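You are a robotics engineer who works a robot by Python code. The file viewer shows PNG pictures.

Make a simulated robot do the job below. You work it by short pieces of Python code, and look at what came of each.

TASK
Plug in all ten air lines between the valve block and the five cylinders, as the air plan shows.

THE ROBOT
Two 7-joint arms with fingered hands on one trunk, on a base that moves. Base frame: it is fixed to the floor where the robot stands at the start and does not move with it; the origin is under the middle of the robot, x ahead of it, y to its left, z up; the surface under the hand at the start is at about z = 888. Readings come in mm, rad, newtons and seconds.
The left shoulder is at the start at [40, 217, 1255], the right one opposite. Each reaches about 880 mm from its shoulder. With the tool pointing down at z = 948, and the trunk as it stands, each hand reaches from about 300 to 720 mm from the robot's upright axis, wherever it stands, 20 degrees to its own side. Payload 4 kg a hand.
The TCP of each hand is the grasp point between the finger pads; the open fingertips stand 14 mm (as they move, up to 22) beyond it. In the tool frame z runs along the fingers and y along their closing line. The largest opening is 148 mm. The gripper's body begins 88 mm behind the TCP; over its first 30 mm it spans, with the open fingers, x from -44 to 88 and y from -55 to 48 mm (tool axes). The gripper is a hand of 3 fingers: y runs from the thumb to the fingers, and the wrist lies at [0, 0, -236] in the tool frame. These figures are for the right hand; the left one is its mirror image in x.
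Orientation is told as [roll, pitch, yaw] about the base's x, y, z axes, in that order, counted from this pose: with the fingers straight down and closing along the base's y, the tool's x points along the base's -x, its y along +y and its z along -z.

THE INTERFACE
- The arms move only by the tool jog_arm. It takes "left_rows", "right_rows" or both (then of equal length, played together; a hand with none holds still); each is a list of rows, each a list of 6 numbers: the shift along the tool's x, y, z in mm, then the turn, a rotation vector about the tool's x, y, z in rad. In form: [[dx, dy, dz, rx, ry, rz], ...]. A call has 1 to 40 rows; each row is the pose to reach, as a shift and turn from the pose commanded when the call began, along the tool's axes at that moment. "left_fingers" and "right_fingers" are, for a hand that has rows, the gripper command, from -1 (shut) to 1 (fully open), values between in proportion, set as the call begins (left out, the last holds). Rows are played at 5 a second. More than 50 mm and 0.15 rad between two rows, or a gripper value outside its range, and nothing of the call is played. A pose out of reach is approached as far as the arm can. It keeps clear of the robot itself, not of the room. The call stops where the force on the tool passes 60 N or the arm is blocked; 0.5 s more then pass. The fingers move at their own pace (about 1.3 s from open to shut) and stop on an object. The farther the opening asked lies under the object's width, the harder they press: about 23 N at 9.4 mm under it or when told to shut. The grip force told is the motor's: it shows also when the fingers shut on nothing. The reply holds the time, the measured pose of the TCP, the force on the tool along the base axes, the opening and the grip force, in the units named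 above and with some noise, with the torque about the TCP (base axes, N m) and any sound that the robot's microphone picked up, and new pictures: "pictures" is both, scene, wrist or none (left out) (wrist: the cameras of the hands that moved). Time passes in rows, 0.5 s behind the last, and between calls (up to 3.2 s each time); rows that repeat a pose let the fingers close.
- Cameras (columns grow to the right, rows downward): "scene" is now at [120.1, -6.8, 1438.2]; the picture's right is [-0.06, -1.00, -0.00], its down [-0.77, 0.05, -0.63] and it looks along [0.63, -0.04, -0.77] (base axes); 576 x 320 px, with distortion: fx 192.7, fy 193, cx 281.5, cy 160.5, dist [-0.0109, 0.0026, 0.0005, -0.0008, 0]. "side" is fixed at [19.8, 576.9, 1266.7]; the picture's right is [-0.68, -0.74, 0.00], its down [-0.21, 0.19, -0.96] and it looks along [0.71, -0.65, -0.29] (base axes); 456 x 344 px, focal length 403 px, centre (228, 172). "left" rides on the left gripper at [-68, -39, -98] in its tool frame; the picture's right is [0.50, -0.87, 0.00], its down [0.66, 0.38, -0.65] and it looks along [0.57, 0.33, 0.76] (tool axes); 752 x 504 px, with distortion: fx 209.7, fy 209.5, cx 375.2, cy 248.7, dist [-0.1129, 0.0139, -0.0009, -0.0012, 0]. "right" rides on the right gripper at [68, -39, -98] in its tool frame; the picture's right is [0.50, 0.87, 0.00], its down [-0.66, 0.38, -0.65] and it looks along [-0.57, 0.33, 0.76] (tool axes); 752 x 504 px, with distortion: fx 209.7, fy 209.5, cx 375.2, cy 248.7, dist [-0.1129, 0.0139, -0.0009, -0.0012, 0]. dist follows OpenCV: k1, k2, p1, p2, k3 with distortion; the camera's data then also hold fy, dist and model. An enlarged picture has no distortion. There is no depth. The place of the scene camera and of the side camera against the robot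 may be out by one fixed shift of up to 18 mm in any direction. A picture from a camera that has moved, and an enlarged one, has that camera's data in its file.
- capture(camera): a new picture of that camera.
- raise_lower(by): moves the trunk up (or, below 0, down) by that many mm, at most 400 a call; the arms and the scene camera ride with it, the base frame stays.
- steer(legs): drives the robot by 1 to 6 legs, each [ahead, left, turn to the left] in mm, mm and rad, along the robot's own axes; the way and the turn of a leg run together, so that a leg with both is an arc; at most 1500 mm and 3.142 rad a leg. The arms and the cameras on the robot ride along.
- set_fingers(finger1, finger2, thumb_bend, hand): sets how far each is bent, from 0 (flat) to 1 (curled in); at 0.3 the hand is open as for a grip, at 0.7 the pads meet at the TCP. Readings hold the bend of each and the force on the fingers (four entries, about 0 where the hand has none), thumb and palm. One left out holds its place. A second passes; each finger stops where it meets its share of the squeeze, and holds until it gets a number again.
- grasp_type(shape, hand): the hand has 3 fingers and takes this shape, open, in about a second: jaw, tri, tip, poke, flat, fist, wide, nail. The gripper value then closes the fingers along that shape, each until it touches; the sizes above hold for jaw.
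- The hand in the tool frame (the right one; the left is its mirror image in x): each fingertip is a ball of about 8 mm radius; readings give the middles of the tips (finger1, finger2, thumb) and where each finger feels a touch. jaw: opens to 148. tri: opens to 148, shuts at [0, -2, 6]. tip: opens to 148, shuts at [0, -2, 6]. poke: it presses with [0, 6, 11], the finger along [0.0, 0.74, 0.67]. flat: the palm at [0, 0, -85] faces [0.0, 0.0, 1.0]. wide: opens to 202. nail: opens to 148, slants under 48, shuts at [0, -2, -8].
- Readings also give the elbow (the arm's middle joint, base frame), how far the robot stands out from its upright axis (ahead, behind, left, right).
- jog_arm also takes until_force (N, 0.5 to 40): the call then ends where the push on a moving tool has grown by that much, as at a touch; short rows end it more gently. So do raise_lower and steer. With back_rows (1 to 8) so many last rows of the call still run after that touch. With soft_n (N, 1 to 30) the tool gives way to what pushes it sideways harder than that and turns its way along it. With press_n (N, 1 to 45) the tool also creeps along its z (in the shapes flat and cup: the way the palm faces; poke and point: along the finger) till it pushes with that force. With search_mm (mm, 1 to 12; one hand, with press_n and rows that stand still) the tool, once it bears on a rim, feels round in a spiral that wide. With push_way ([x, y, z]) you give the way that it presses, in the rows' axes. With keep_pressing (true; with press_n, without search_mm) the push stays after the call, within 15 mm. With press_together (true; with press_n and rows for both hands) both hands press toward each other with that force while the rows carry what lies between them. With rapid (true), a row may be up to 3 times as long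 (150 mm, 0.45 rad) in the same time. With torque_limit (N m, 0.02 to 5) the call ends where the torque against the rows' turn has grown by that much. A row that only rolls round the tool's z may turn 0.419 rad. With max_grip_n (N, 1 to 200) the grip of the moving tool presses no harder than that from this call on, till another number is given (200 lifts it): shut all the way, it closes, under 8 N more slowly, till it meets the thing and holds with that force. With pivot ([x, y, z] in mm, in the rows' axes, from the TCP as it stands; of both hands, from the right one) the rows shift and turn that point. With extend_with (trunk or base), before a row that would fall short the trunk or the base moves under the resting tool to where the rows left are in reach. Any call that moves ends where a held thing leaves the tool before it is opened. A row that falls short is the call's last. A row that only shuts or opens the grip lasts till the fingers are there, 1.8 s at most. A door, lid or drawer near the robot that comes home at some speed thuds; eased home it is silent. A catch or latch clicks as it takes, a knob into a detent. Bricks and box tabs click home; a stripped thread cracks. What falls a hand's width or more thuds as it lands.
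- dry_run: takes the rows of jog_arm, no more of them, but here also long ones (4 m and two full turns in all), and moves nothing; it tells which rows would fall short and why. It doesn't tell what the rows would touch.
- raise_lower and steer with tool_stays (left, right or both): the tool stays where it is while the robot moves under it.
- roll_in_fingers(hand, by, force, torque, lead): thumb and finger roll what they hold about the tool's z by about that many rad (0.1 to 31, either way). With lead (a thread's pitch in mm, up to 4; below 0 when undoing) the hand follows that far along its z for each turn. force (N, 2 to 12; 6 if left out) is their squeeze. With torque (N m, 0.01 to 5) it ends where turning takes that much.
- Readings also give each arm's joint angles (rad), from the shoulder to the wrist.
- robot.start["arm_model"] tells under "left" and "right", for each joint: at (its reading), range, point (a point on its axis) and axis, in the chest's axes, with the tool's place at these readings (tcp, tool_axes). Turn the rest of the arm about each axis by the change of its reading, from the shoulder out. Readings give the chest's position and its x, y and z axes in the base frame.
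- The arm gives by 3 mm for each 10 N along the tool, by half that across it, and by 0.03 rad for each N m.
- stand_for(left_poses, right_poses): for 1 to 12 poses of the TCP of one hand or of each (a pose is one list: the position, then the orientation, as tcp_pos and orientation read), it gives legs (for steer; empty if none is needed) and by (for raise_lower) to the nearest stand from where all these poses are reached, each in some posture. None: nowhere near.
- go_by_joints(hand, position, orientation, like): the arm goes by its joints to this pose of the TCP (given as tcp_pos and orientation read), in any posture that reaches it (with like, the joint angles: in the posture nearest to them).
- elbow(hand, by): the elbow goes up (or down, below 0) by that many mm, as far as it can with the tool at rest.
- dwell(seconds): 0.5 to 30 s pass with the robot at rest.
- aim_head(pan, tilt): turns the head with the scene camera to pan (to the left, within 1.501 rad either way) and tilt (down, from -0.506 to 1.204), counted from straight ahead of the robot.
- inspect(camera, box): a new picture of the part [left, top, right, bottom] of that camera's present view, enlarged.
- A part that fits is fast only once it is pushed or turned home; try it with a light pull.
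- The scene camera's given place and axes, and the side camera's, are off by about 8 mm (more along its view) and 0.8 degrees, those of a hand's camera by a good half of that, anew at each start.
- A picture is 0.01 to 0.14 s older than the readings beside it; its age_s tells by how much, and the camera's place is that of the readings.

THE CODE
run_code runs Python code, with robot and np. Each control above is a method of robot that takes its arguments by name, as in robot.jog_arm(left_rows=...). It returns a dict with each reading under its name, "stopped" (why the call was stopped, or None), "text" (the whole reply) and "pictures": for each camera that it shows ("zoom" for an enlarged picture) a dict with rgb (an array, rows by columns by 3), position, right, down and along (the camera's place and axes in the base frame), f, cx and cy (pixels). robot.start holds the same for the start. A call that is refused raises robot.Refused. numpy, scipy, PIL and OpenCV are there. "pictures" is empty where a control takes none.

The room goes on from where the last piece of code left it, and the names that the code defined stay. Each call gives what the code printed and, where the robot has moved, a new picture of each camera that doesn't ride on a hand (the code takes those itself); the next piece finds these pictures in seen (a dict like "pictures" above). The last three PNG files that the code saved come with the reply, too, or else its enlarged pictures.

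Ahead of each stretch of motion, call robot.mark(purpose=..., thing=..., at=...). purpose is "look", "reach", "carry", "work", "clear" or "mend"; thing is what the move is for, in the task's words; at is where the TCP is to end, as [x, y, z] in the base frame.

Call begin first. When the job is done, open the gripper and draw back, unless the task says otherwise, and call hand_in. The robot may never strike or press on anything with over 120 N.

Request:
begin()

```text
The code runs in /workdir/runs/start0.
clock: 0.0
left_tcp_pos: [441.3, 99.6, 1192.8]
left_orientation: [0.0, 0.003, 0.0]
left_ft_force: [0.0, 1.2, -0.2]
left_wrist_torque: [0.01, 0.02, -0.04]
left_grip_width: 147.9
left_gripper_force: 0.1
left_shape: jaw
left_bend: [0.3, 0.3, 0.3]
left_finger forces: [0.0, 0.0, 0.0, 0.1, 0.1, 0.0]
left_fingertips: [[-70.9, 39.9, 6.2], [71.0, 41.5, 6.1], [-0.5, -81.7, 5.5]]
left_joint angles: [1.965, 0.49, -1.536, 1.813, -1.894, 2.093, -0.929]
left_elbow: [348.5, 359.3, 1386.2]
right_tcp_pos: [367.9, -263.3, 1229.7]
right_orientation: [0.001, 0.0, 0.0]
right_ft_force: [-0.9, -0.3, -0.8]
right_wrist_torque: [-0.05, 0.0, 0.0]
right_grip_width: 148.0
right_gripper_force: 0.2
right_shape: jaw
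right_bend: [0.3, 0.3, 0.3]
right_finger forces: [0.0, 0.0, 0.0, 0.1, 0.0, 0.0]
right_fingertips: [[71.3, 40.9, 6.2], [-71.3, 41.0, 6.4], [0.1, -82.9, 6.0]]
right_joint angles: [-0.25, 2.527, 0.454, 2.063, -1.121, 1.428, 1.843]
right_elbow: [143.8, -417.1, 1546.1]
trunk travel left (down, up): [-425.0, 81.0]
robot x, y, heading: [1.5, 0.5, 0.0]
stands out: [536.0, 276.0, 421.0, 495.0]
chest position: [4.1, -1.3, 1253.8]
chest axes: [[1.0, 0.0, -0.0039], [0.0, 1.0, 0.0005], [0.0039, -0.0005, 1.0]]
head pan, tilt: [-0.065, 0.88]
at 0 s; pictures: scene, side
```

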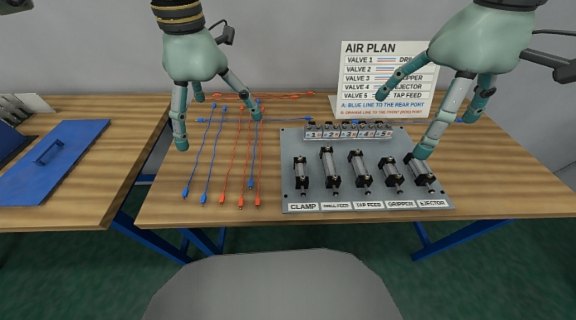

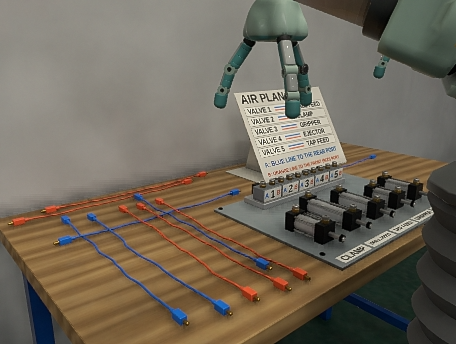

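```python
import numpy as np, cv2, pickle, os
from PIL import Image
print(robot.start.keys())
print(robot.start['arm_model'])
def save(p,name):
    Image.fromarray(p['rgb'] if isinstance(p,dict) else p).save(name)
r=robot.inspect(camera='scene',box=[320,30,450,125]); z1=r['pictures']['zoom']; save(z1,'a.png'); print({k:v for k,v in z1.items() if k!='rgb'}, z1['rgb'].shape)
r=robot.inspect(camera='scene',box=[270,110,460,220]); z2=r['pictures']['zoom']; save(z2,'b.png')
r=robot.inspect(camera='side',box=[225,80,365,210]); z3=r['pictures']['zoom']; save(z3,'c.png')
print(r['text'])
```

```text
dict_keys(['stopped', 'text', 'clock', 'left_tcp_pos', 'left_orientation', 'left_ft_force', 'left_wrist_torque', 'left_grip_width', 'left_gripper_force', 'left_shape', 'left_bend', 'left_finger forces', 'left_fingertips', 'left_joint angles', 'left_elbow', 'right_tcp_pos', 'right_orientation', 'right_ft_force', 'right_wrist_torque', 'right_grip_width', 'right_gripper_force', 'right_shape', 'right_bend', 'right_finger forces', 'right_fingertips', 'right_joint angles', 'right_elbow', 'trunk travel left (down, up)', 'robot x, y, heading', 'stands out', 'chest position', 'chest axes', 'head pan, tilt', 'pictures', 'arm_model'])
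{'left': {'at': [1.96472, 0.48991, -1.53676, 1.81322, -1.89351, 2.0923, -0.92869], 'range': [[-1.15192, 2.96706], [-0.40143, 2.56563], [-2.56563, 2.56563], [0.03491, 2.51327], [-2.86234, 2.86234], [-2.86234, 2.86234], [-3.00197, 3.00197]], 'point': [[35.2, 147.1, 0.9], [35.2, 217.2, 0.8], [124.3, 268.8, 38.3], [344.9, 362.6, 132.0], [390.6, 283.9, 154.7], [430.8, 100.9, 178.5], [431.2, 100.8, 123.5]], 'axis': [[0.0, -1.0, 0.0005], [-0.3874, 0.0005, 0.9219], [-0.8135, -0.4707, -0.3415], [0.4019, -0.0306, -0.9152], [-0.2127, 0.969, -0.1258], [0.5146, 0.6945, 0.5029], [-0.0067, 0.001, 1.0]], 'slides': [False, False, False, False, False, False, False], 'tcp': [432.4, 100.6, -57.2], 'tool_axes': [[-1.0, -0.0008, -0.0067], [-0.0008, 1.0, -0.001], [0.0067, -0.001, -1.0]]}, 'right': {'at': [-0.24906, 2.52689, 0.45379, 2.0635, -1.12137, 1.42698, 1.84307], 'range': [[-1.15192, 2.96706], [-0.40143, 2.56563], [-2.56563, 2.56563], [0.03491, 2.51327], [-2.86234, 2.86234], [-2.86234, 2.86234], [-3.00197, 3.00197]], 'point': [[35.2, -145.7, 1.0], [35.2, -215.9, 1.1], [56.9, -279.0, 87.9], [135.6, -415.6, 291.4], [218.9, -373.5, 281.6], [356.5, -262.4, 215.3], [357.0, -262.3, 160.3]], 'axis': [[0.0, -1.0, 0.0005], [-0.9701, 0.0001, 0.2427], [0.1983, -0.5763, 0.7928], [-0.2995, 0.7346, 0.6089], [0.7285, 0.5882, -0.3512], [-0.2288, 0.8344, -0.5013], [0.0081, 0.0008, -1.0]], 'slides': [False, False, False, False, False, False, False], 'tcp': [358.4, -262.2, -20.4], 'tool_axes': [[-1.0, 0.0, -0.0081], [0.0, 1.0, 0.0008], [0.0081, 0.0008, -1.0]]}}
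{'position': array([ 120.1,   -6.8, 1438.2]), 'right': array([-6.39e-02, -9.98e-01, -3.00e-04]), 'down': array([-0.7715,  0.0496, -0.6343]), 'along': array([ 0.633 , -0.0403, -0.7731]), 'f': 639.3, 'cx': -59.1, 'cy': 437.7, 'age_s': 0.037} (320, 576, 3)
2.65 times; it has an f, cx and cy of its own
at 0 s; pictures: a.png, b.png, c.png
```

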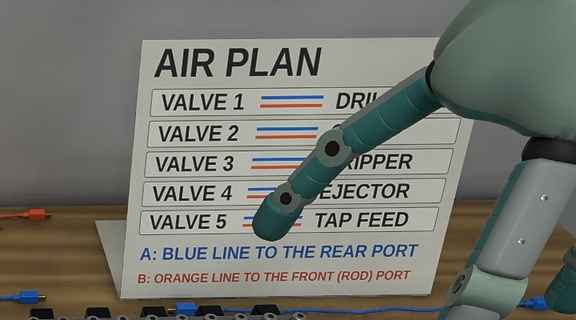

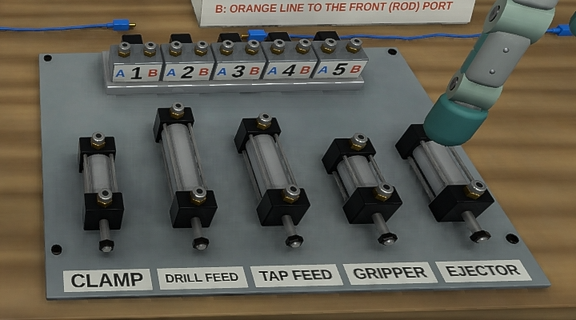

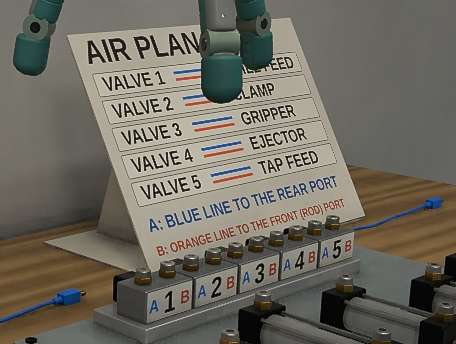

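```python
r=robot.inspect(camera='scene',box=[160,80,340,215]); z1=r['pictures']['zoom']; save(z1,'a.png')
L=robot.capture(camera='left')['pictures']['left']; save(L,'b.png'); print({k:v for k,v in L.items() if k!='rgb'})
R_=robot.capture(camera='right')['pictures']['right']; save(R_,'c.png'); print({k:v for k,v in R_.items() if k!='rgb'})
print(robot.start['pictures'].keys())
for c in robot.start['pictures']: print({k:v for k,v in robot.start['pictures'][c].items() if k!='rgb'})
```

```text
{'position': array([ 511.4,   61.1, 1289.6]), 'right': array([-4.980e-01, -8.672e-01, -4.000e-04]), 'down': array([-0.6563,  0.3766,  0.6537]), 'along': array([-0.5668,  0.3258, -0.7567]), 'f': 209.7, 'cx': 375.2, 'cy': 248.7, 'fy': 209.5, 'dist': array([-0.1129,  0.0139, -0.0009, -0.0012,  0.    ]), 'model': 'radial', 'age_s': 0.041}
{'position': array([ 300. , -302.9, 1327.6]), 'right': array([-4.995e-01,  8.663e-01,  7.000e-04]), 'down': array([0.6542, 0.3766, 0.6558]), 'along': array([ 0.5679,  0.328 , -0.755 ]), 'f': 209.7, 'cx': 375.2, 'cy': 248.7, 'fy': 209.5, 'dist': array([-0.1129,  0.0139, -0.0009, -0.0012,  0.    ]), 'model': 'radial', 'age_s': 0.039}
dict_keys(['scene', 'right', 'left', 'side'])
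{'position': array([ 120.1,   -6.8, 1438.2]), 'right': array([-6.39e-02, -9.98e-01, -3.00e-04]), 'down': array([-0.7715,  0.0496, -0.6343]), 'along': array([ 0.633 , -0.0403, -0.7731]), 'f': 192.7, 'cx': 281.5, 'cy': 160.5, 'fy': 193.0, 'dist': array([-0.0109,  0.0026,  0.0005, -0.0008,  0.    ]), 'model': 'radial', 'age_s': 0.037}
{'position': array([ 300. , -302.9, 1327.6]), 'right': array([-4.995e-01,  8.663e-01,  7.000e-04]), 'down': array([0.6542, 0.3766, 0.6558]), 'along': array([ 0.5679,  0.328 , -0.755 ]), 'f': 209.7, 'cx': 375.2, 'cy': 248.7, 'fy': 209.5, 'dist': array([-0.1129,  0.0139, -0.0009, -0.0012,  0.    ]), 'model': 'radial', 'age_s': 0.039}
{'position': array([ 511.4,   61.1, 1289.6]), 'right': array([-4.980e-01, -8.672e-01, -4.000e-04]), 'down': array([-0.6563,  0.3766,  0.6537]), 'along': array([-0.5668,  0.3258, -0.7567]), 'f': 209.7, 'cx': 375.2, 'cy': 248.7, 'fy': 209.5, 'dist': array([-0.1129,  0.0139, -0.0009, -0.0012,  0.    ]), 'model': 'radial', 'age_s': 0.041}
{'position': array([  19.8,  576.9, 1266.7]), 'right': array([-0.6766, -0.7364,  0.    ]), 'down': array([-0.2116,  0.1944, -0.9578]), 'along': array([ 0.7053, -0.648 , -0.2874]), 'f': 402.8, 'cx': 228.0, 'cy': 172.0, 'age_s': 0.086}
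at 0 s; pictures: a.png, b.png, c.png
```

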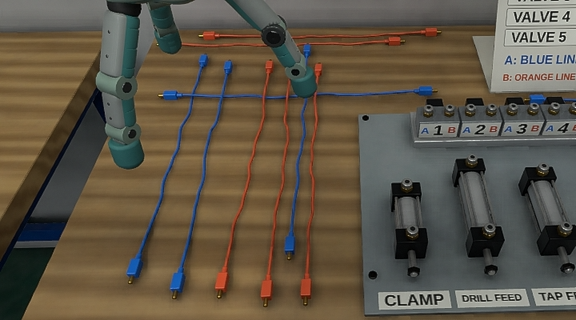

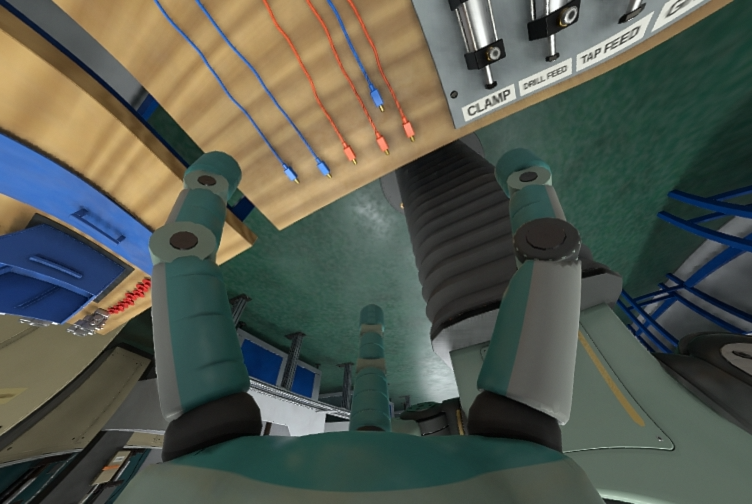

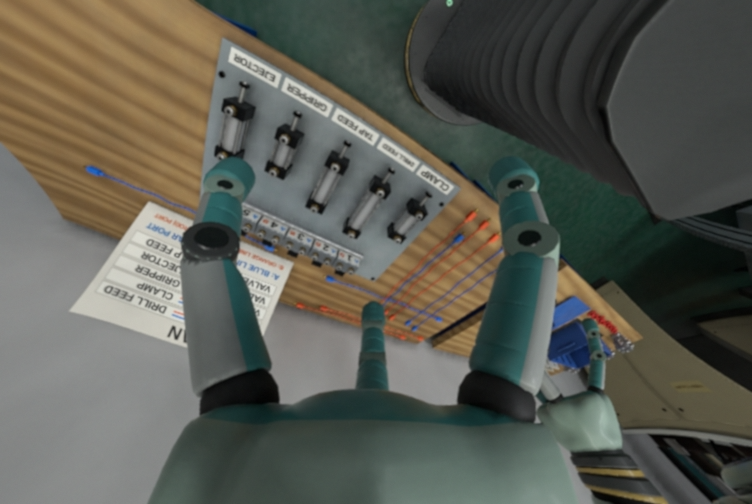

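```python
r=robot.inspect(camera='left',box=[270,70,430,190]); zl=r['pictures']['zoom']; save(zl,'a.png'); print(r['text'])
r=robot.inspect(camera='side',box=[160,245,320,335]); zs=r['pictures']['zoom']; save(zs,'b.png'); print(r['text'])
r=robot.inspect(camera='side',box=[0,160,250,260]); zs2=r['pictures']['zoom']; save(zs2,'c.png'); print(r['text'])
```

```text
3.53 times; it has an f, cx and cy of its own
2.85 times; it has an f, cx and cy of its own
1.82 times; it has an f, cx and cy of its own
at 0 s; pictures: a.png, b.png, c.png
```

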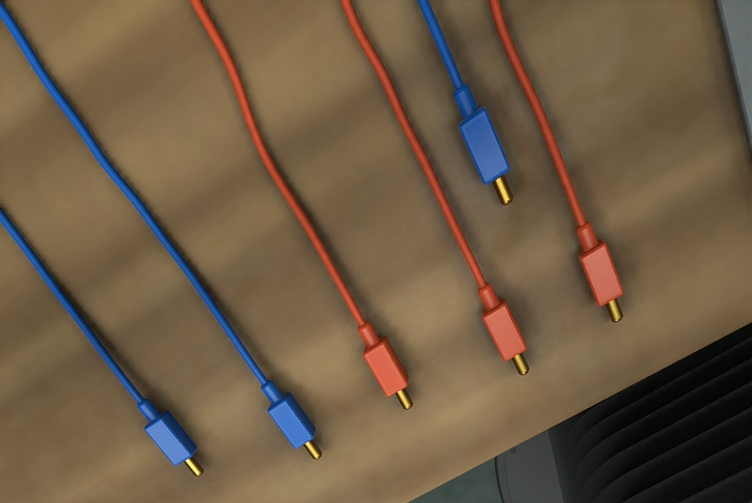

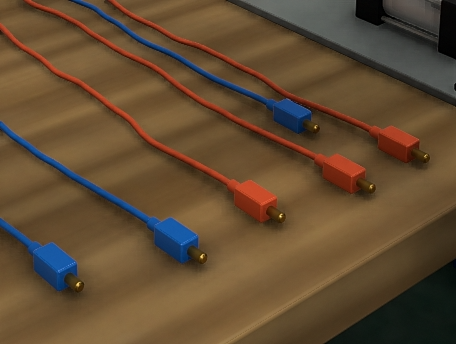

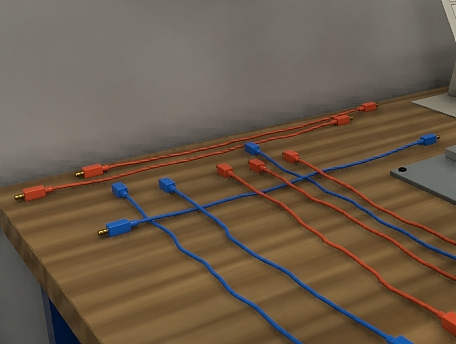

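```python
from scipy.spatial.transform import Rotation as Rot
from scipy.optimize import least_squares
def ray(p,u,v):
    f=p['f']; fy=p.get('fy',f)
    if 'dist' in p and p['dist'] is not None:
        K=np.array([[f,0,p['cx']],[0,fy,p['cy']],[0,0,1.]])
        xy=cv2.undistortPointsIter(np.array([[[u,v]]],float),K,np.array(p['dist'],float),None,None,(3,100,1e-9))[0,0]
    else: xy=np.array([(u-p['cx'])/f,(v-p['cy'])/fy])
    d=xy[0]*np.array(p['right'])+xy[1]*np.array(p['down'])+np.array(p['along'])
    return np.array(p['position'],float),d/np.linalg.norm(d)
def onz(p,u,v,z):
    o,d=ray(p,u,v); return o+d*(z-o[2])/d[2]
def proj(p,X):
    X=np.atleast_2d(np.array(X,float))-p['position']
    c=np.c_[X@p['right'],X@p['down'],X@p['along']]
    x=c[:,0]/c[:,2]; y=c[:,1]/c[:,2]
    if 'dist' in p and p['dist'] is not None:
        k1,k2,p1,p2,k3=p['dist']; r2=x*x+y*y; g=1+k1*r2+k2*r2*r2+k3*r2**3
        x,y=x*g+2*p1*x*y+p2*(r2+2*x*x), y*g+p1*(r2+2*y*y)+2*p2*x*y
    return np.c_[p['f']*x+p['cx'],p.get('fy',p['f'])*y+p['cy']]
def tri(obs):
    A=np.zeros((3,3)); b=np.zeros(3); rs=[ray(*o) for o in obs]
    for o,d in rs:
        M=np.eye(3)-np.outer(d,d); A+=M; b+=M@o
    X=np.linalg.solve(A,b)
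    return X,[float(np.linalg.norm(np.cross(X-o,d))) for o,d in rs]
np.set_printoptions(precision=2,suppress=True,linewidth=160)
# pin tips
for a,b,c in [((201,473),(80,287),(133,289)),((319,456),(203,259),(174,298)),((409,406),(281,217),(220,298)),((524,372),(371,188),(265,304)),((618,319),(427,158),(306,303)),((508,202),(316,128),(289,261))]:
    print(tri([(zl,*a),(zs,*b)]),tri([(zl,*a),(z1,*c)]), onz(zl,*a,893), onz(z1,*c,893))
# body top corners of the orange
for pt in [(582,252),(604,244),(620,292),(599,302),(613,302),(618,320),(588,243),(583,225)]:
    print(onz(zl,*pt,899),onz(zl,*pt,893))
```

```text
(array([437.19, 280.5 , 880.23]), [5.060613129122307, 5.060613129122457]) (array([437.23, 294.37, 860.75]), [0.6970681576211458, 0.6970681576211034]) [442.77 277.56 893.  ] [419.32 276.81 893.  ]
(array([411.21, 216.95, 879.04]), [4.753906721520233, 4.753906721520289]) (array([412.79, 225.73, 872.97]), [2.827503485447783, 2.8275034854477394]) [417.86 214.93 893.  ] [402.84 220.44 893.  ]
(array([408.78, 158.05, 878.82]), [4.642912235166906, 4.642912235166835]) (array([410.05, 165.29, 871.23]), [2.191973157958404, 2.1919731579583006]) [415.62 157.74 893.  ] [399.02 160.88 893.  ]
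(array([392.91,  96.38, 877.76]), [4.497982225786044, 4.497982225786027]) (array([395.37, 102.43, 876.04]), [2.949788849675169, 2.9497888496751425]) [400.62  97.92 893.  ] [386.86 102.02 893.  ]
(array([391.19,  43.42, 876.47]), [4.634908492162789, 4.634908492162905]) (array([393.99,  48.86, 875.09]), [2.4518520734986287, 2.4518520734985945]) [399.48  47.09 893.  ] [384.87  49.43 893.  ]
(array([462.19,  68.18, 877.72]), [4.863421182953535, 4.863421182953326]) (array([464.2 ,  74.53, 867.89]), [2.860701187531961, 2.8607011875319603]) [467.48  71.08 893.  ] [448.66  73.66 893.  ]
[434.88  50.72 899.  ] [433.71  50.56 893.  ]
[432.77  40.81 899.  ] [431.56  40.5  893.  ]
[411.34  42.02 899.  ] [409.8   41.73 893.  ]
[412.38  52.24 899.  ] [410.86  52.1  893.  ]
[409.1   46.51 899.  ] [407.52  46.28 893.  ]
[400.78  47.47 899.  ] [399.08  47.26 893.  ]
[436.72  46.91 899.  ] [435.57  46.7  893.  ]
[444.08  46.02 899.  ] [443.04  45.79 893.  ]
at 0 s; pictures: none, as the robot has not moved
```

```python
import time
def zoom(cam,box,name=None):
    p=robot.inspect(camera=cam,box=[int(b) for b in box])['pictures']['zoom']
    if name: save(p,name)
    return p
def up(p,k=2):
    a=p['rgb'] if isinstance(p,dict) else p
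    return cv2.resize(a,None,fx=k,fy=k,interpolation=cv2.INTER_CUBIC)
zv=zoom('scene',[300,108,396,161]); save(up(zv),'a.png')
zx=zoom('scene',[190,88,286,141]); save(up(zx),'b.png')
zsv=zoom('side',[245,160,321,217]); save(up(zsv),'c.png')
```

```text
at 0 s; pictures: a.png, b.png, c.png
```

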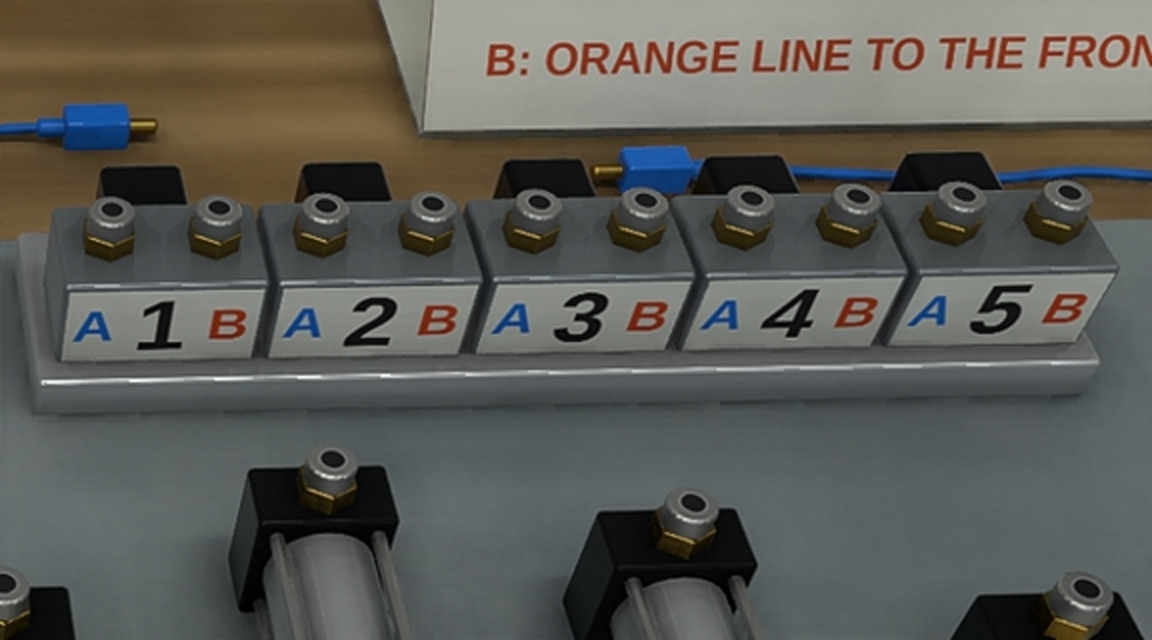

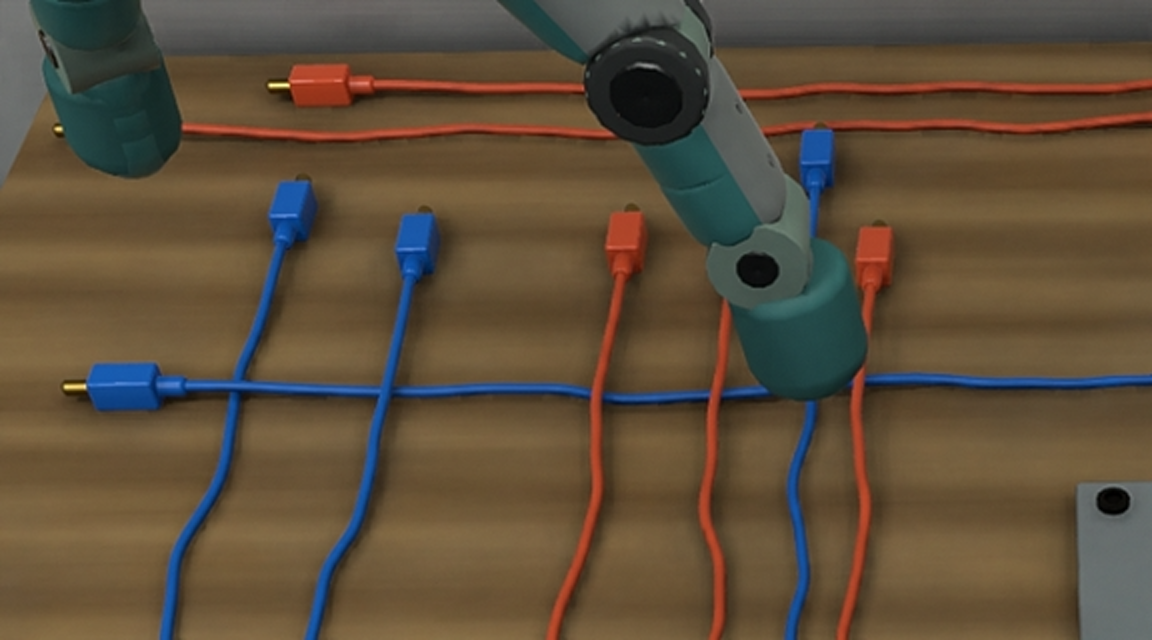

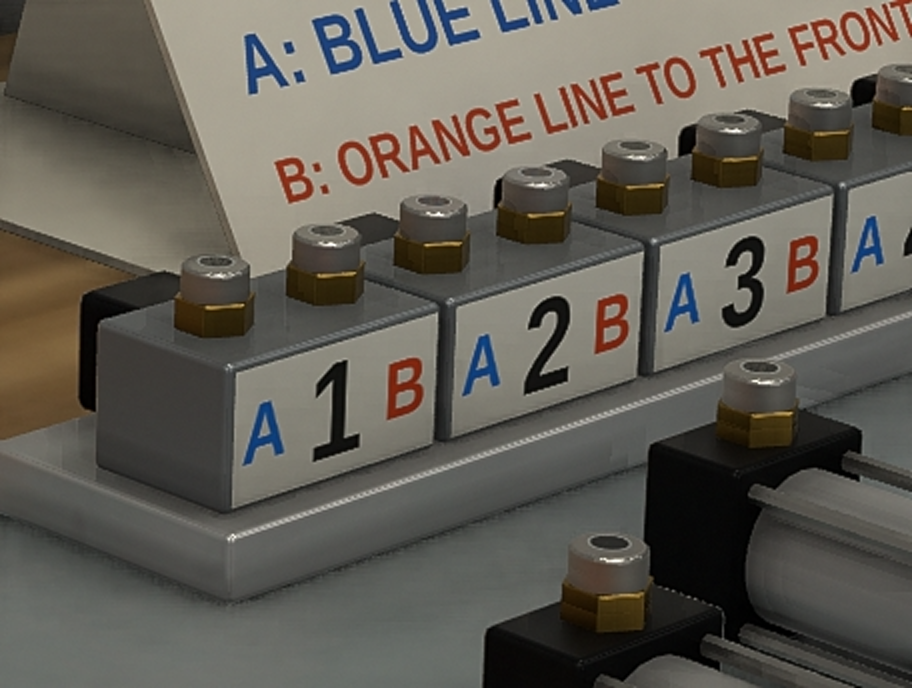

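```python
zr=zoom('right',[200,70,440,290]); save(up(zr),'a.png')
zsc=zoom('side',[280,155,432,269]); save(up(zsc),'b.png')
zc=zoom('scene',[280,120,450,214]); save(up(zc),'c.png')
for u,v,u2,v2 in [(113,208,216,261),(218,207,327,229),(325,205,433,200),(432,202,536,173),(538,200,634,146),(646,198,729,119),(750,196,820,94)]:
    print(tri([(zv,u/2-.25,v/2-.25),(zsv,u2/2-.25,v2/2-.25)]))
```

```text
(array([ 684.77, -151.92,  949.46]), [4.135374054176351, 4.135374054176301])
(array([ 683.13, -185.78,  949.58]), [4.0046675345729765, 4.004667534573343])
(array([ 682.74, -220.78,  948.86]), [3.9978913663837643, 3.997891366383701])
(array([ 682.46, -256.08,  948.09]), [4.28901692981645, 4.289016929816508])
(array([ 681.9 , -291.02,  947.5 ]), [4.300895129176442, 4.300895129176509])
(array([ 681.61, -326.83,  946.83]), [4.161203324315384, 4.161203324315141])
(array([ 680.57, -361.18,  946.56]), [4.2742284490965945, 4.27422844909641])
at 0 s; pictures: a.png, b.png, c.png
```

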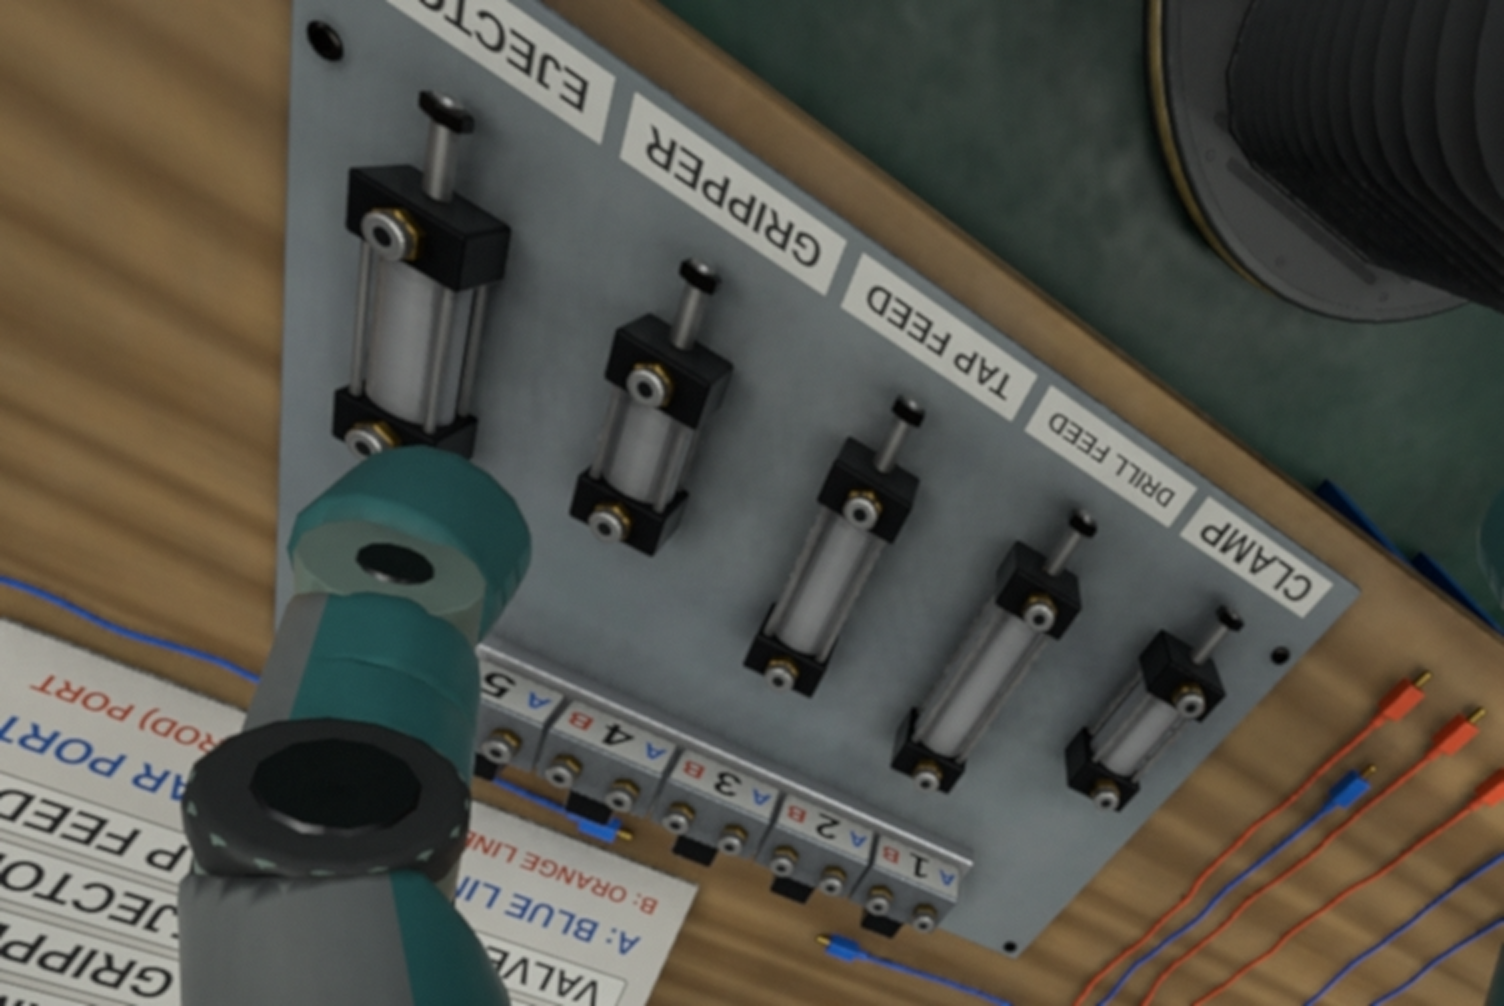

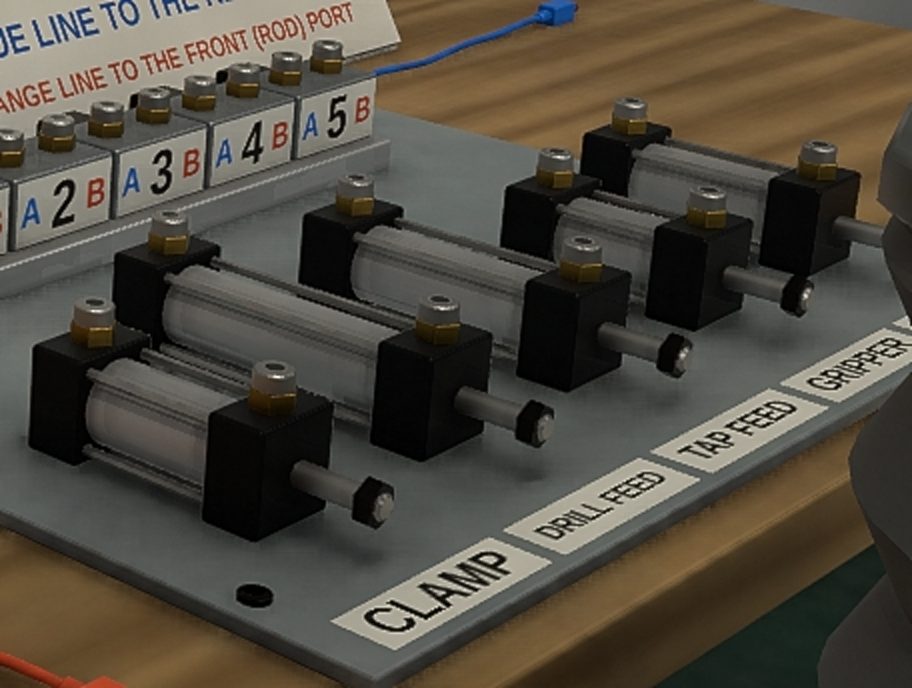

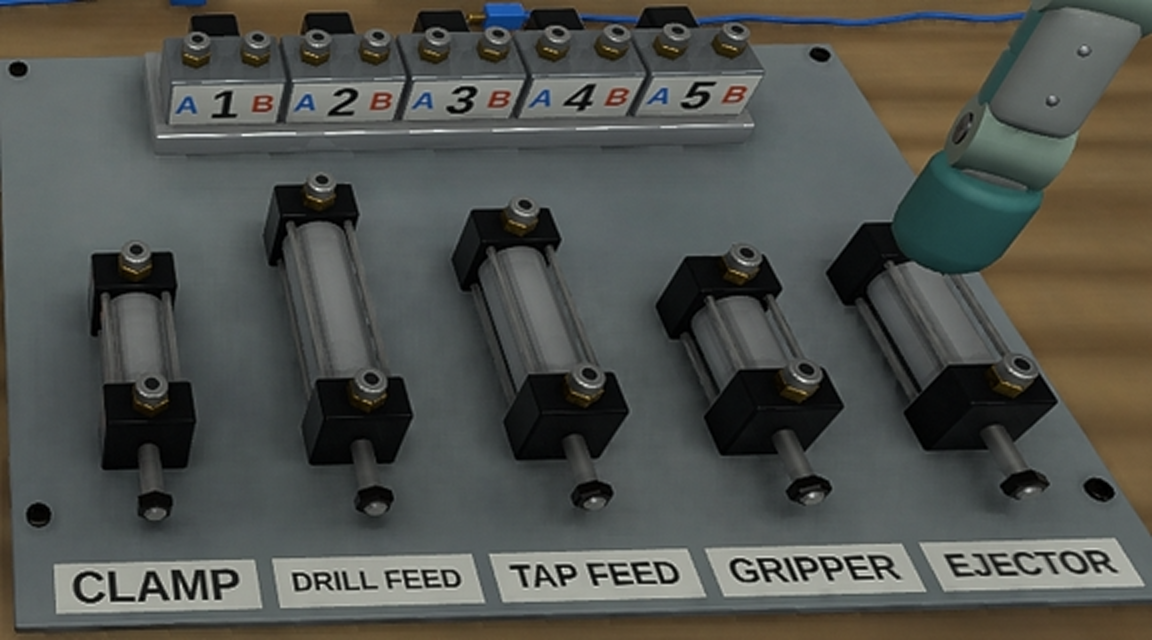

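```python
h=lambda u,v:(u/2-.25,v/2-.25)
OBS=[]  # (name, camkey, pic, u, v)
def add(n,k,p,uv): OBS.append((n,k,p,uv[0],uv[1]))
VN=['1A','1B','2A','2B','3A','3B','4A','4B','5A','5B']
for n,uv in zip(VN,[(113,208),(218,207),(325,205),(432,202),(538,200),(646,198),(750,196),(856,194),(961,192),(1068,190)]): add(n,'scene',zv,h(*uv))
for n,uv in zip(VN,[(216,261),(327,229),(433,200),(536,173),(634,146),(729,119),(820,94)]): add(n,'side',zsv,h(*uv))
for n,uv in zip(VN[7:],[(244,67),(286,55),(326,44)]): add(n,'side',zsc,h(*uv))
for n,uv in zip(VN,[(925,920),(879,902),(832,882),(783,862),(731,842),(677,821),(620,798),(561,774),(497,749)]): add(n,'right',zr,h(*uv))
CN=['clampR','clampF','drillR','drillF','tapR','tapF','gripR','gripF','ejR','ejF']
for n,uv in zip(CN,[(136,249),(152,383),(321,179),(371,379),(524,205),(589,376),(745,254),(806,371),None,(1022,365)]):
    if uv: add(n,'scene',zc,h(*uv))
for n,uv in zip(CN,[(94,302),(273,366),(169,214),(438,300),(355,178),(581,241),(555,153),(706,190),(629,101),(819,145)]): add(n,'side',zsc,h(*uv))
for n,uv in zip(CN,[(1106,798),(1191,706),(926,780),(1039,616),(779,679),(860,512),(605,525),(646,388),(366,443),(382,235)]): add(n,'right',zr,h(*uv))
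for i,(a,b,c) in enumerate([((201,473),(80,287),(133,289)),((319,456),(203,259),(174,298)),((409,406),(281,217),(220,298)),((524,372),(371,188),(265,304)),((618,319),(427,158),(306,303)),((508,202),(316,128),(289,261))]):
    add('pin%d'%i,'left',zl,a); add('pin%d'%i,'side',zs,b); add('pin%d'%i,'scene',z1,c)
add('pin4','right',zr,h(1427,676)); add('pin3','right',zr,h(1479,711)); add('pin5','right',zr,h(1373,768))
add('clampF','left',L,(493,56)); add('drillF','left',L,(569,16))
add('s1','left',L,(454,95)); add('s1','right',zr,h(1280,656)); add('s1','side',zsc,h(254,592)); add('s1','scene',zc,h(38,513))
def corr(p,d):
    Rm=np.c_[p['right'],p['down'],p['along']]; R2=Rm@Rot.from_rotvec(d[3:6]).as_matrix()
    q=dict(p); q['position']=np.array(p['position'])+Rm@d[:3]; q['right'],q['down'],q['along']=R2.T
    return q
names=sorted({o[0] for o in OBS}); cams=['scene','side','left','right']
X0=np.array([tri([(o[2],o[3],o[4]) for o in OBS if o[0]==n])[0] for n in names])
def res(x):
    D=x[:24].reshape(4,6); X=x[24:].reshape(-1,3); r=[]
    for n,k,p,u,v in OBS:
        r+=list((proj(corr(p,D[cams.index(k)]),X[names.index(n)])[0]-[u,v])/0.7)
    for i,k in enumerate(cams):
        s=(9,.01) if i<2 else (3,.006)
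        r+=list(D[i,:3]/s[0])+list(D[i,3:]/s[1])
    for i in range(6): r.append((X[names.index('pin%d'%i),2]-894)/1.5)
    zs_=[X[names.index(n),2] for n in VN]; r+=list((np.array(zs_)-np.mean(zs_))/.2)
    zs_=[X[names.index(n),2] for n in CN]; r+=list((np.array(zs_)-np.mean(zs_))/.2)
    return np.array(r)
s=least_squares(res,np.r_[np.zeros(24),X0.ravel()]); D=s.x[:24].reshape(4,6); X=s.x[24:].reshape(-1,3)
print(np.sqrt(np.mean(s.fun**2))); print(D[:,:3],np.degrees(D[:,3:]))
P0=dict(zip(names,X)); CD=dict(zip(cams,D))
for n in names: print(n,P0[n])
```

```text
0.891223691286091
[[  4.8  -13.54  14.35]
 [ -4.53  -5.31  19.42]
 [  1.93   3.06   0.63]
 [  2.25   3.88  -3.9 ]] [[-0.46  0.   -0.03]
 [ 0.35  0.14 -0.35]
 [ 0.13  0.41  0.41]
 [-0.29  0.01 -0.3 ]]
1A [ 686.26 -151.95  959.23]
1B [ 685.   -185.34  959.32]
2A [ 683.9  -218.97  959.28]
2B [ 682.74 -252.69  959.25]
3A [ 681.73 -286.3   959.24]
3B [ 680.77 -320.35  959.27]
4A [ 679.57 -353.65  959.28]
4B [ 678.54 -387.2   959.24]
5A [ 677.74 -421.01  959.22]
5B [ 676.33 -454.56  959.23]
clampF [462.95 -96.8  950.99]
clampR [ 542.02 -100.3   950.93]
drillF [ 460.02 -196.95  950.85]
drillR [ 583.43 -200.87  950.95]
ejF [ 449.89 -495.07  950.93]
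ejR [ 538.62 -497.2   950.93]
gripF [ 453.09 -395.35  950.91]
gripR [ 522.15 -397.51  950.85]
pin0 [438.18 272.62 892.93]
pin1 [413.57 210.99 893.38]
pin2 [411.29 153.63 893.8 ]
pin3 [396.4   93.91 894.09]
pin4 [394.82  42.97 894.1 ]
pin5 [462.78  66.93 894.02]
s1 [430.21 -44.74 897.79]
tapF [ 456.25 -296.19  950.89]
tapR [ 560.29 -299.3   950.91]
at 0 s; pictures: none, as the robot has not moved
```

```python
C=lambda k,p:corr(p,CD[k])
zl2=zoom('left',[365,78,425,148]); save(up(zl2),'a.png')
zy=zoom('scene',[240,85,336,138]); save(up(zy),'b.png')
zz=zoom('scene',[340,95,500,183]); save(up(zz),'c.png')
for n,uv in dict(b1=(292,200),b2=(417,232),o3=(627,230),b5=(817,147),o6=(875,245),b7=(124,376),o8=(320,76),o9pin=(57,129)).items(): print(n,onz(C('scene',zx),*h(*uv),900))
print('b7r',onz(C('scene',zv),*h(97,115),900),'b10l',onz(C('scene',zv),*h(657,157),900))
print('sign',onz(C('scene',zv),*h(420,131),889))
print('table corners',onz(C('scene',robot.start['pictures']['scene']),134,224,888),onz(C('scene',robot.start['pictures']['scene']),181,93,888),onz(C('scene',robot.start['pictures']['scene']),575,216,888))
print('board',[onz(C('scene',zc),*h(*uv),897) for uv in [(15,622),(1150,595),(848,44)]])
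```

```text
b1 [926.76 252.05 900.  ]
b2 [902.8  200.89 900.  ]
o3 [898.97 120.43 900.  ]
b5 [949.45  48.19 900.  ]
o6 [883.4   25.25 900.  ]
b7 [822.63 295.97 900.  ]
o8 [1013.15  253.88  900.  ]
o9pin [981.4  354.04 900.  ]
b7r [ 806.25 -171.78  900.  ] b10l [ 769.9  -369.41  900.  ]
sign [ 803.07 -293.38  889.  ]
table corners [372.22 400.24 888.  ] [1055.33  443.52  888.  ] [ 312.27 -907.18  888.  ]
board [array([378.25, -30.16, 897.  ]), array([ 358.79, -536.7 ,  897.  ]), array([ 726.89, -575.72,  897.  ])]
at 0 s; pictures: a.png, b.png, c.png
```

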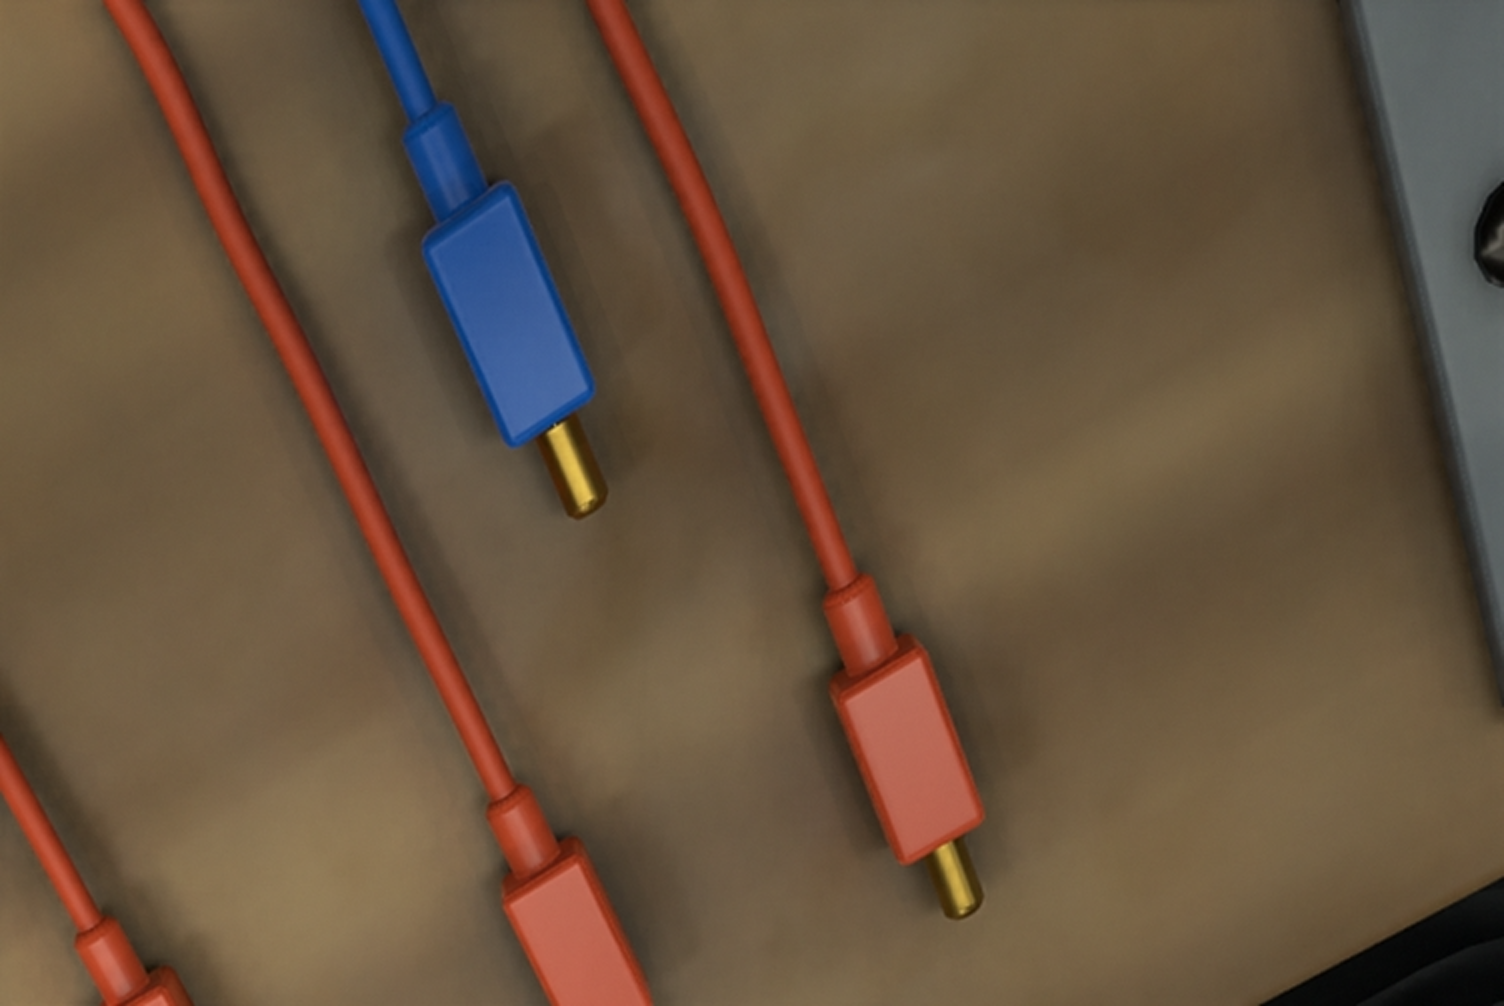

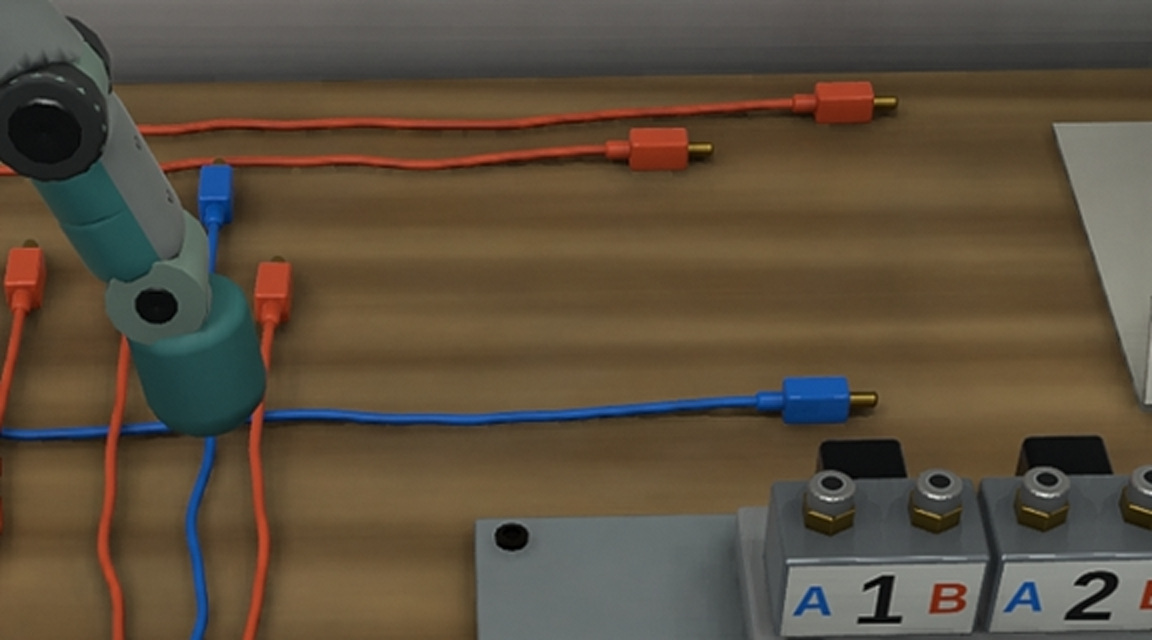

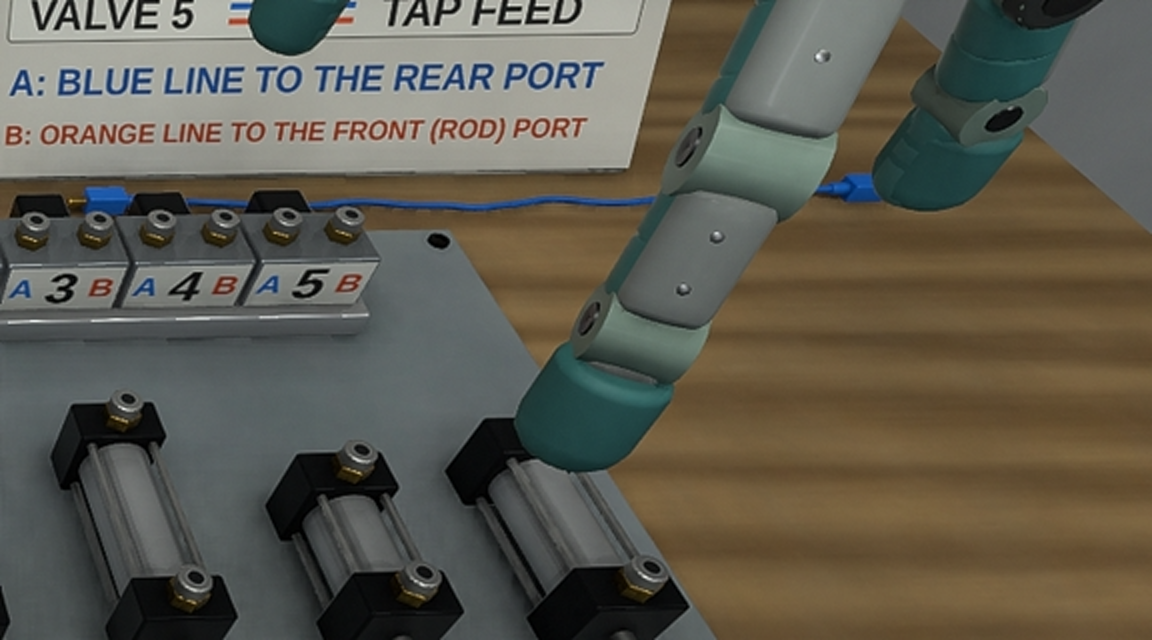

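```python
p=C('left',zl2)
for z in (900,902):
    c=[onz(p,*h(*uv),z) for uv in [(421,240),(511,178),(597,392),(509,450)]]
    print(z,c,[np.linalg.norm(c[i]-c[(i+1)%4]) for i in range(4)])
for uv in [(590,515),(537,437),(577,415),(430,115),(406,130),(450,104),(400,60),(422,48)]: print(uv,onz(p,*h(*uv),895))
p=C('scene',zy)
for z in (900,902):
    print([onz(p,*h(*uv),z) for uv in [(783,378),(846,377),(848,399),(785,400)]])
print([onz(p,*h(*uv),888) for uv in [(783,422),(846,422)]],[onz(p,*h(*uv),895) for uv in [(878,398),(757,401)]])
print('o8r',onz(p,*h(843,92),901),'o9r',onz(p,*h(658,138),901),'o4f',onz(p,*h(24,259),901), 'wall',onz(p,*h(700,76),888), 'signfoot',onz(p,*h(1054,124),889))
print('b10r',onz(C('scene',zz),*h(862,181),901), onz(C('right',R_),95,171,901),onz(C('scene',zz),*h(630,168),889))
zs3=zoom('side',[228,280,266,308]); save(up(zs3),'a.png')
zf=zoom('left',[150,130,330,440]); save(up(zf),'b.png')
zg=zoom('side',[200,20,330,130]); save(up(zg),'c.png')
```

```text
900 [array([497.31,  71.78, 900.  ]), array([496.92,  59.49, 900.  ]), array([473.62,  60.38, 900.  ]), array([473.96,  72.81, 900.  ])] [np.float64(12.290971775298848), np.float64(23.321415317351647), np.float64(12.434771152587668), np.float64(23.374390620385736)]
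902 [array([497.36,  71.72, 902.  ]), array([496.98,  59.5 , 902.  ]), array([473.79,  60.38, 902.  ]), array([474.13,  72.75, 902.  ])] [np.float64(12.228121627344137), np.float64(23.20216075961562), np.float64(12.371185683431053), np.float64(23.254865172300743)]
(590, 515) [462.29  67.26 895.  ]
(537, 437) [472.92  69.2  895.  ]
(577, 415) [472.37  63.69 895.  ]
(430, 115) [506.66  64.99 895.  ]
(406, 130) [506.92  68.18 895.  ]
(450, 104) [506.33  62.41 895.  ]
(400, 60) [512.69  65.52 895.  ]
(422, 48) [512.31  62.72 895.  ]
[array([ 813.01, -160.53,  900.  ]), array([ 812.12, -183.65,  900.  ]), array([ 799.58, -182.38,  900.  ]), array([ 800.46, -159.48,  900.  ])]
[array([ 810.5 , -159.98,  902.  ]), array([ 809.61, -183.01,  902.  ]), array([ 797.11, -181.75,  902.  ]), array([ 798.  , -158.93,  902.  ])]
[array([ 802.78, -160.24,  888.  ]), array([ 801.31, -183.35,  888.  ])] [array([ 805.61, -195.03,  895.  ]), array([ 806.72, -150.54,  895.  ])]
o8r [ 996.84 -211.73  901.  ] o9r [ 968.18 -131.19  901.  ] o4f [902.1  121.31 901.  ] wall [1033.87 -157.12  888.  ] signfoot [ 986.53 -300.73  889.  ]
b10r [ 750.69 -832.29  901.  ] [ 756.98 -835.62  901.  ] [ 785.92 -713.14  889.  ]
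at 0 s; pictures: a.png, b.png, c.png
```

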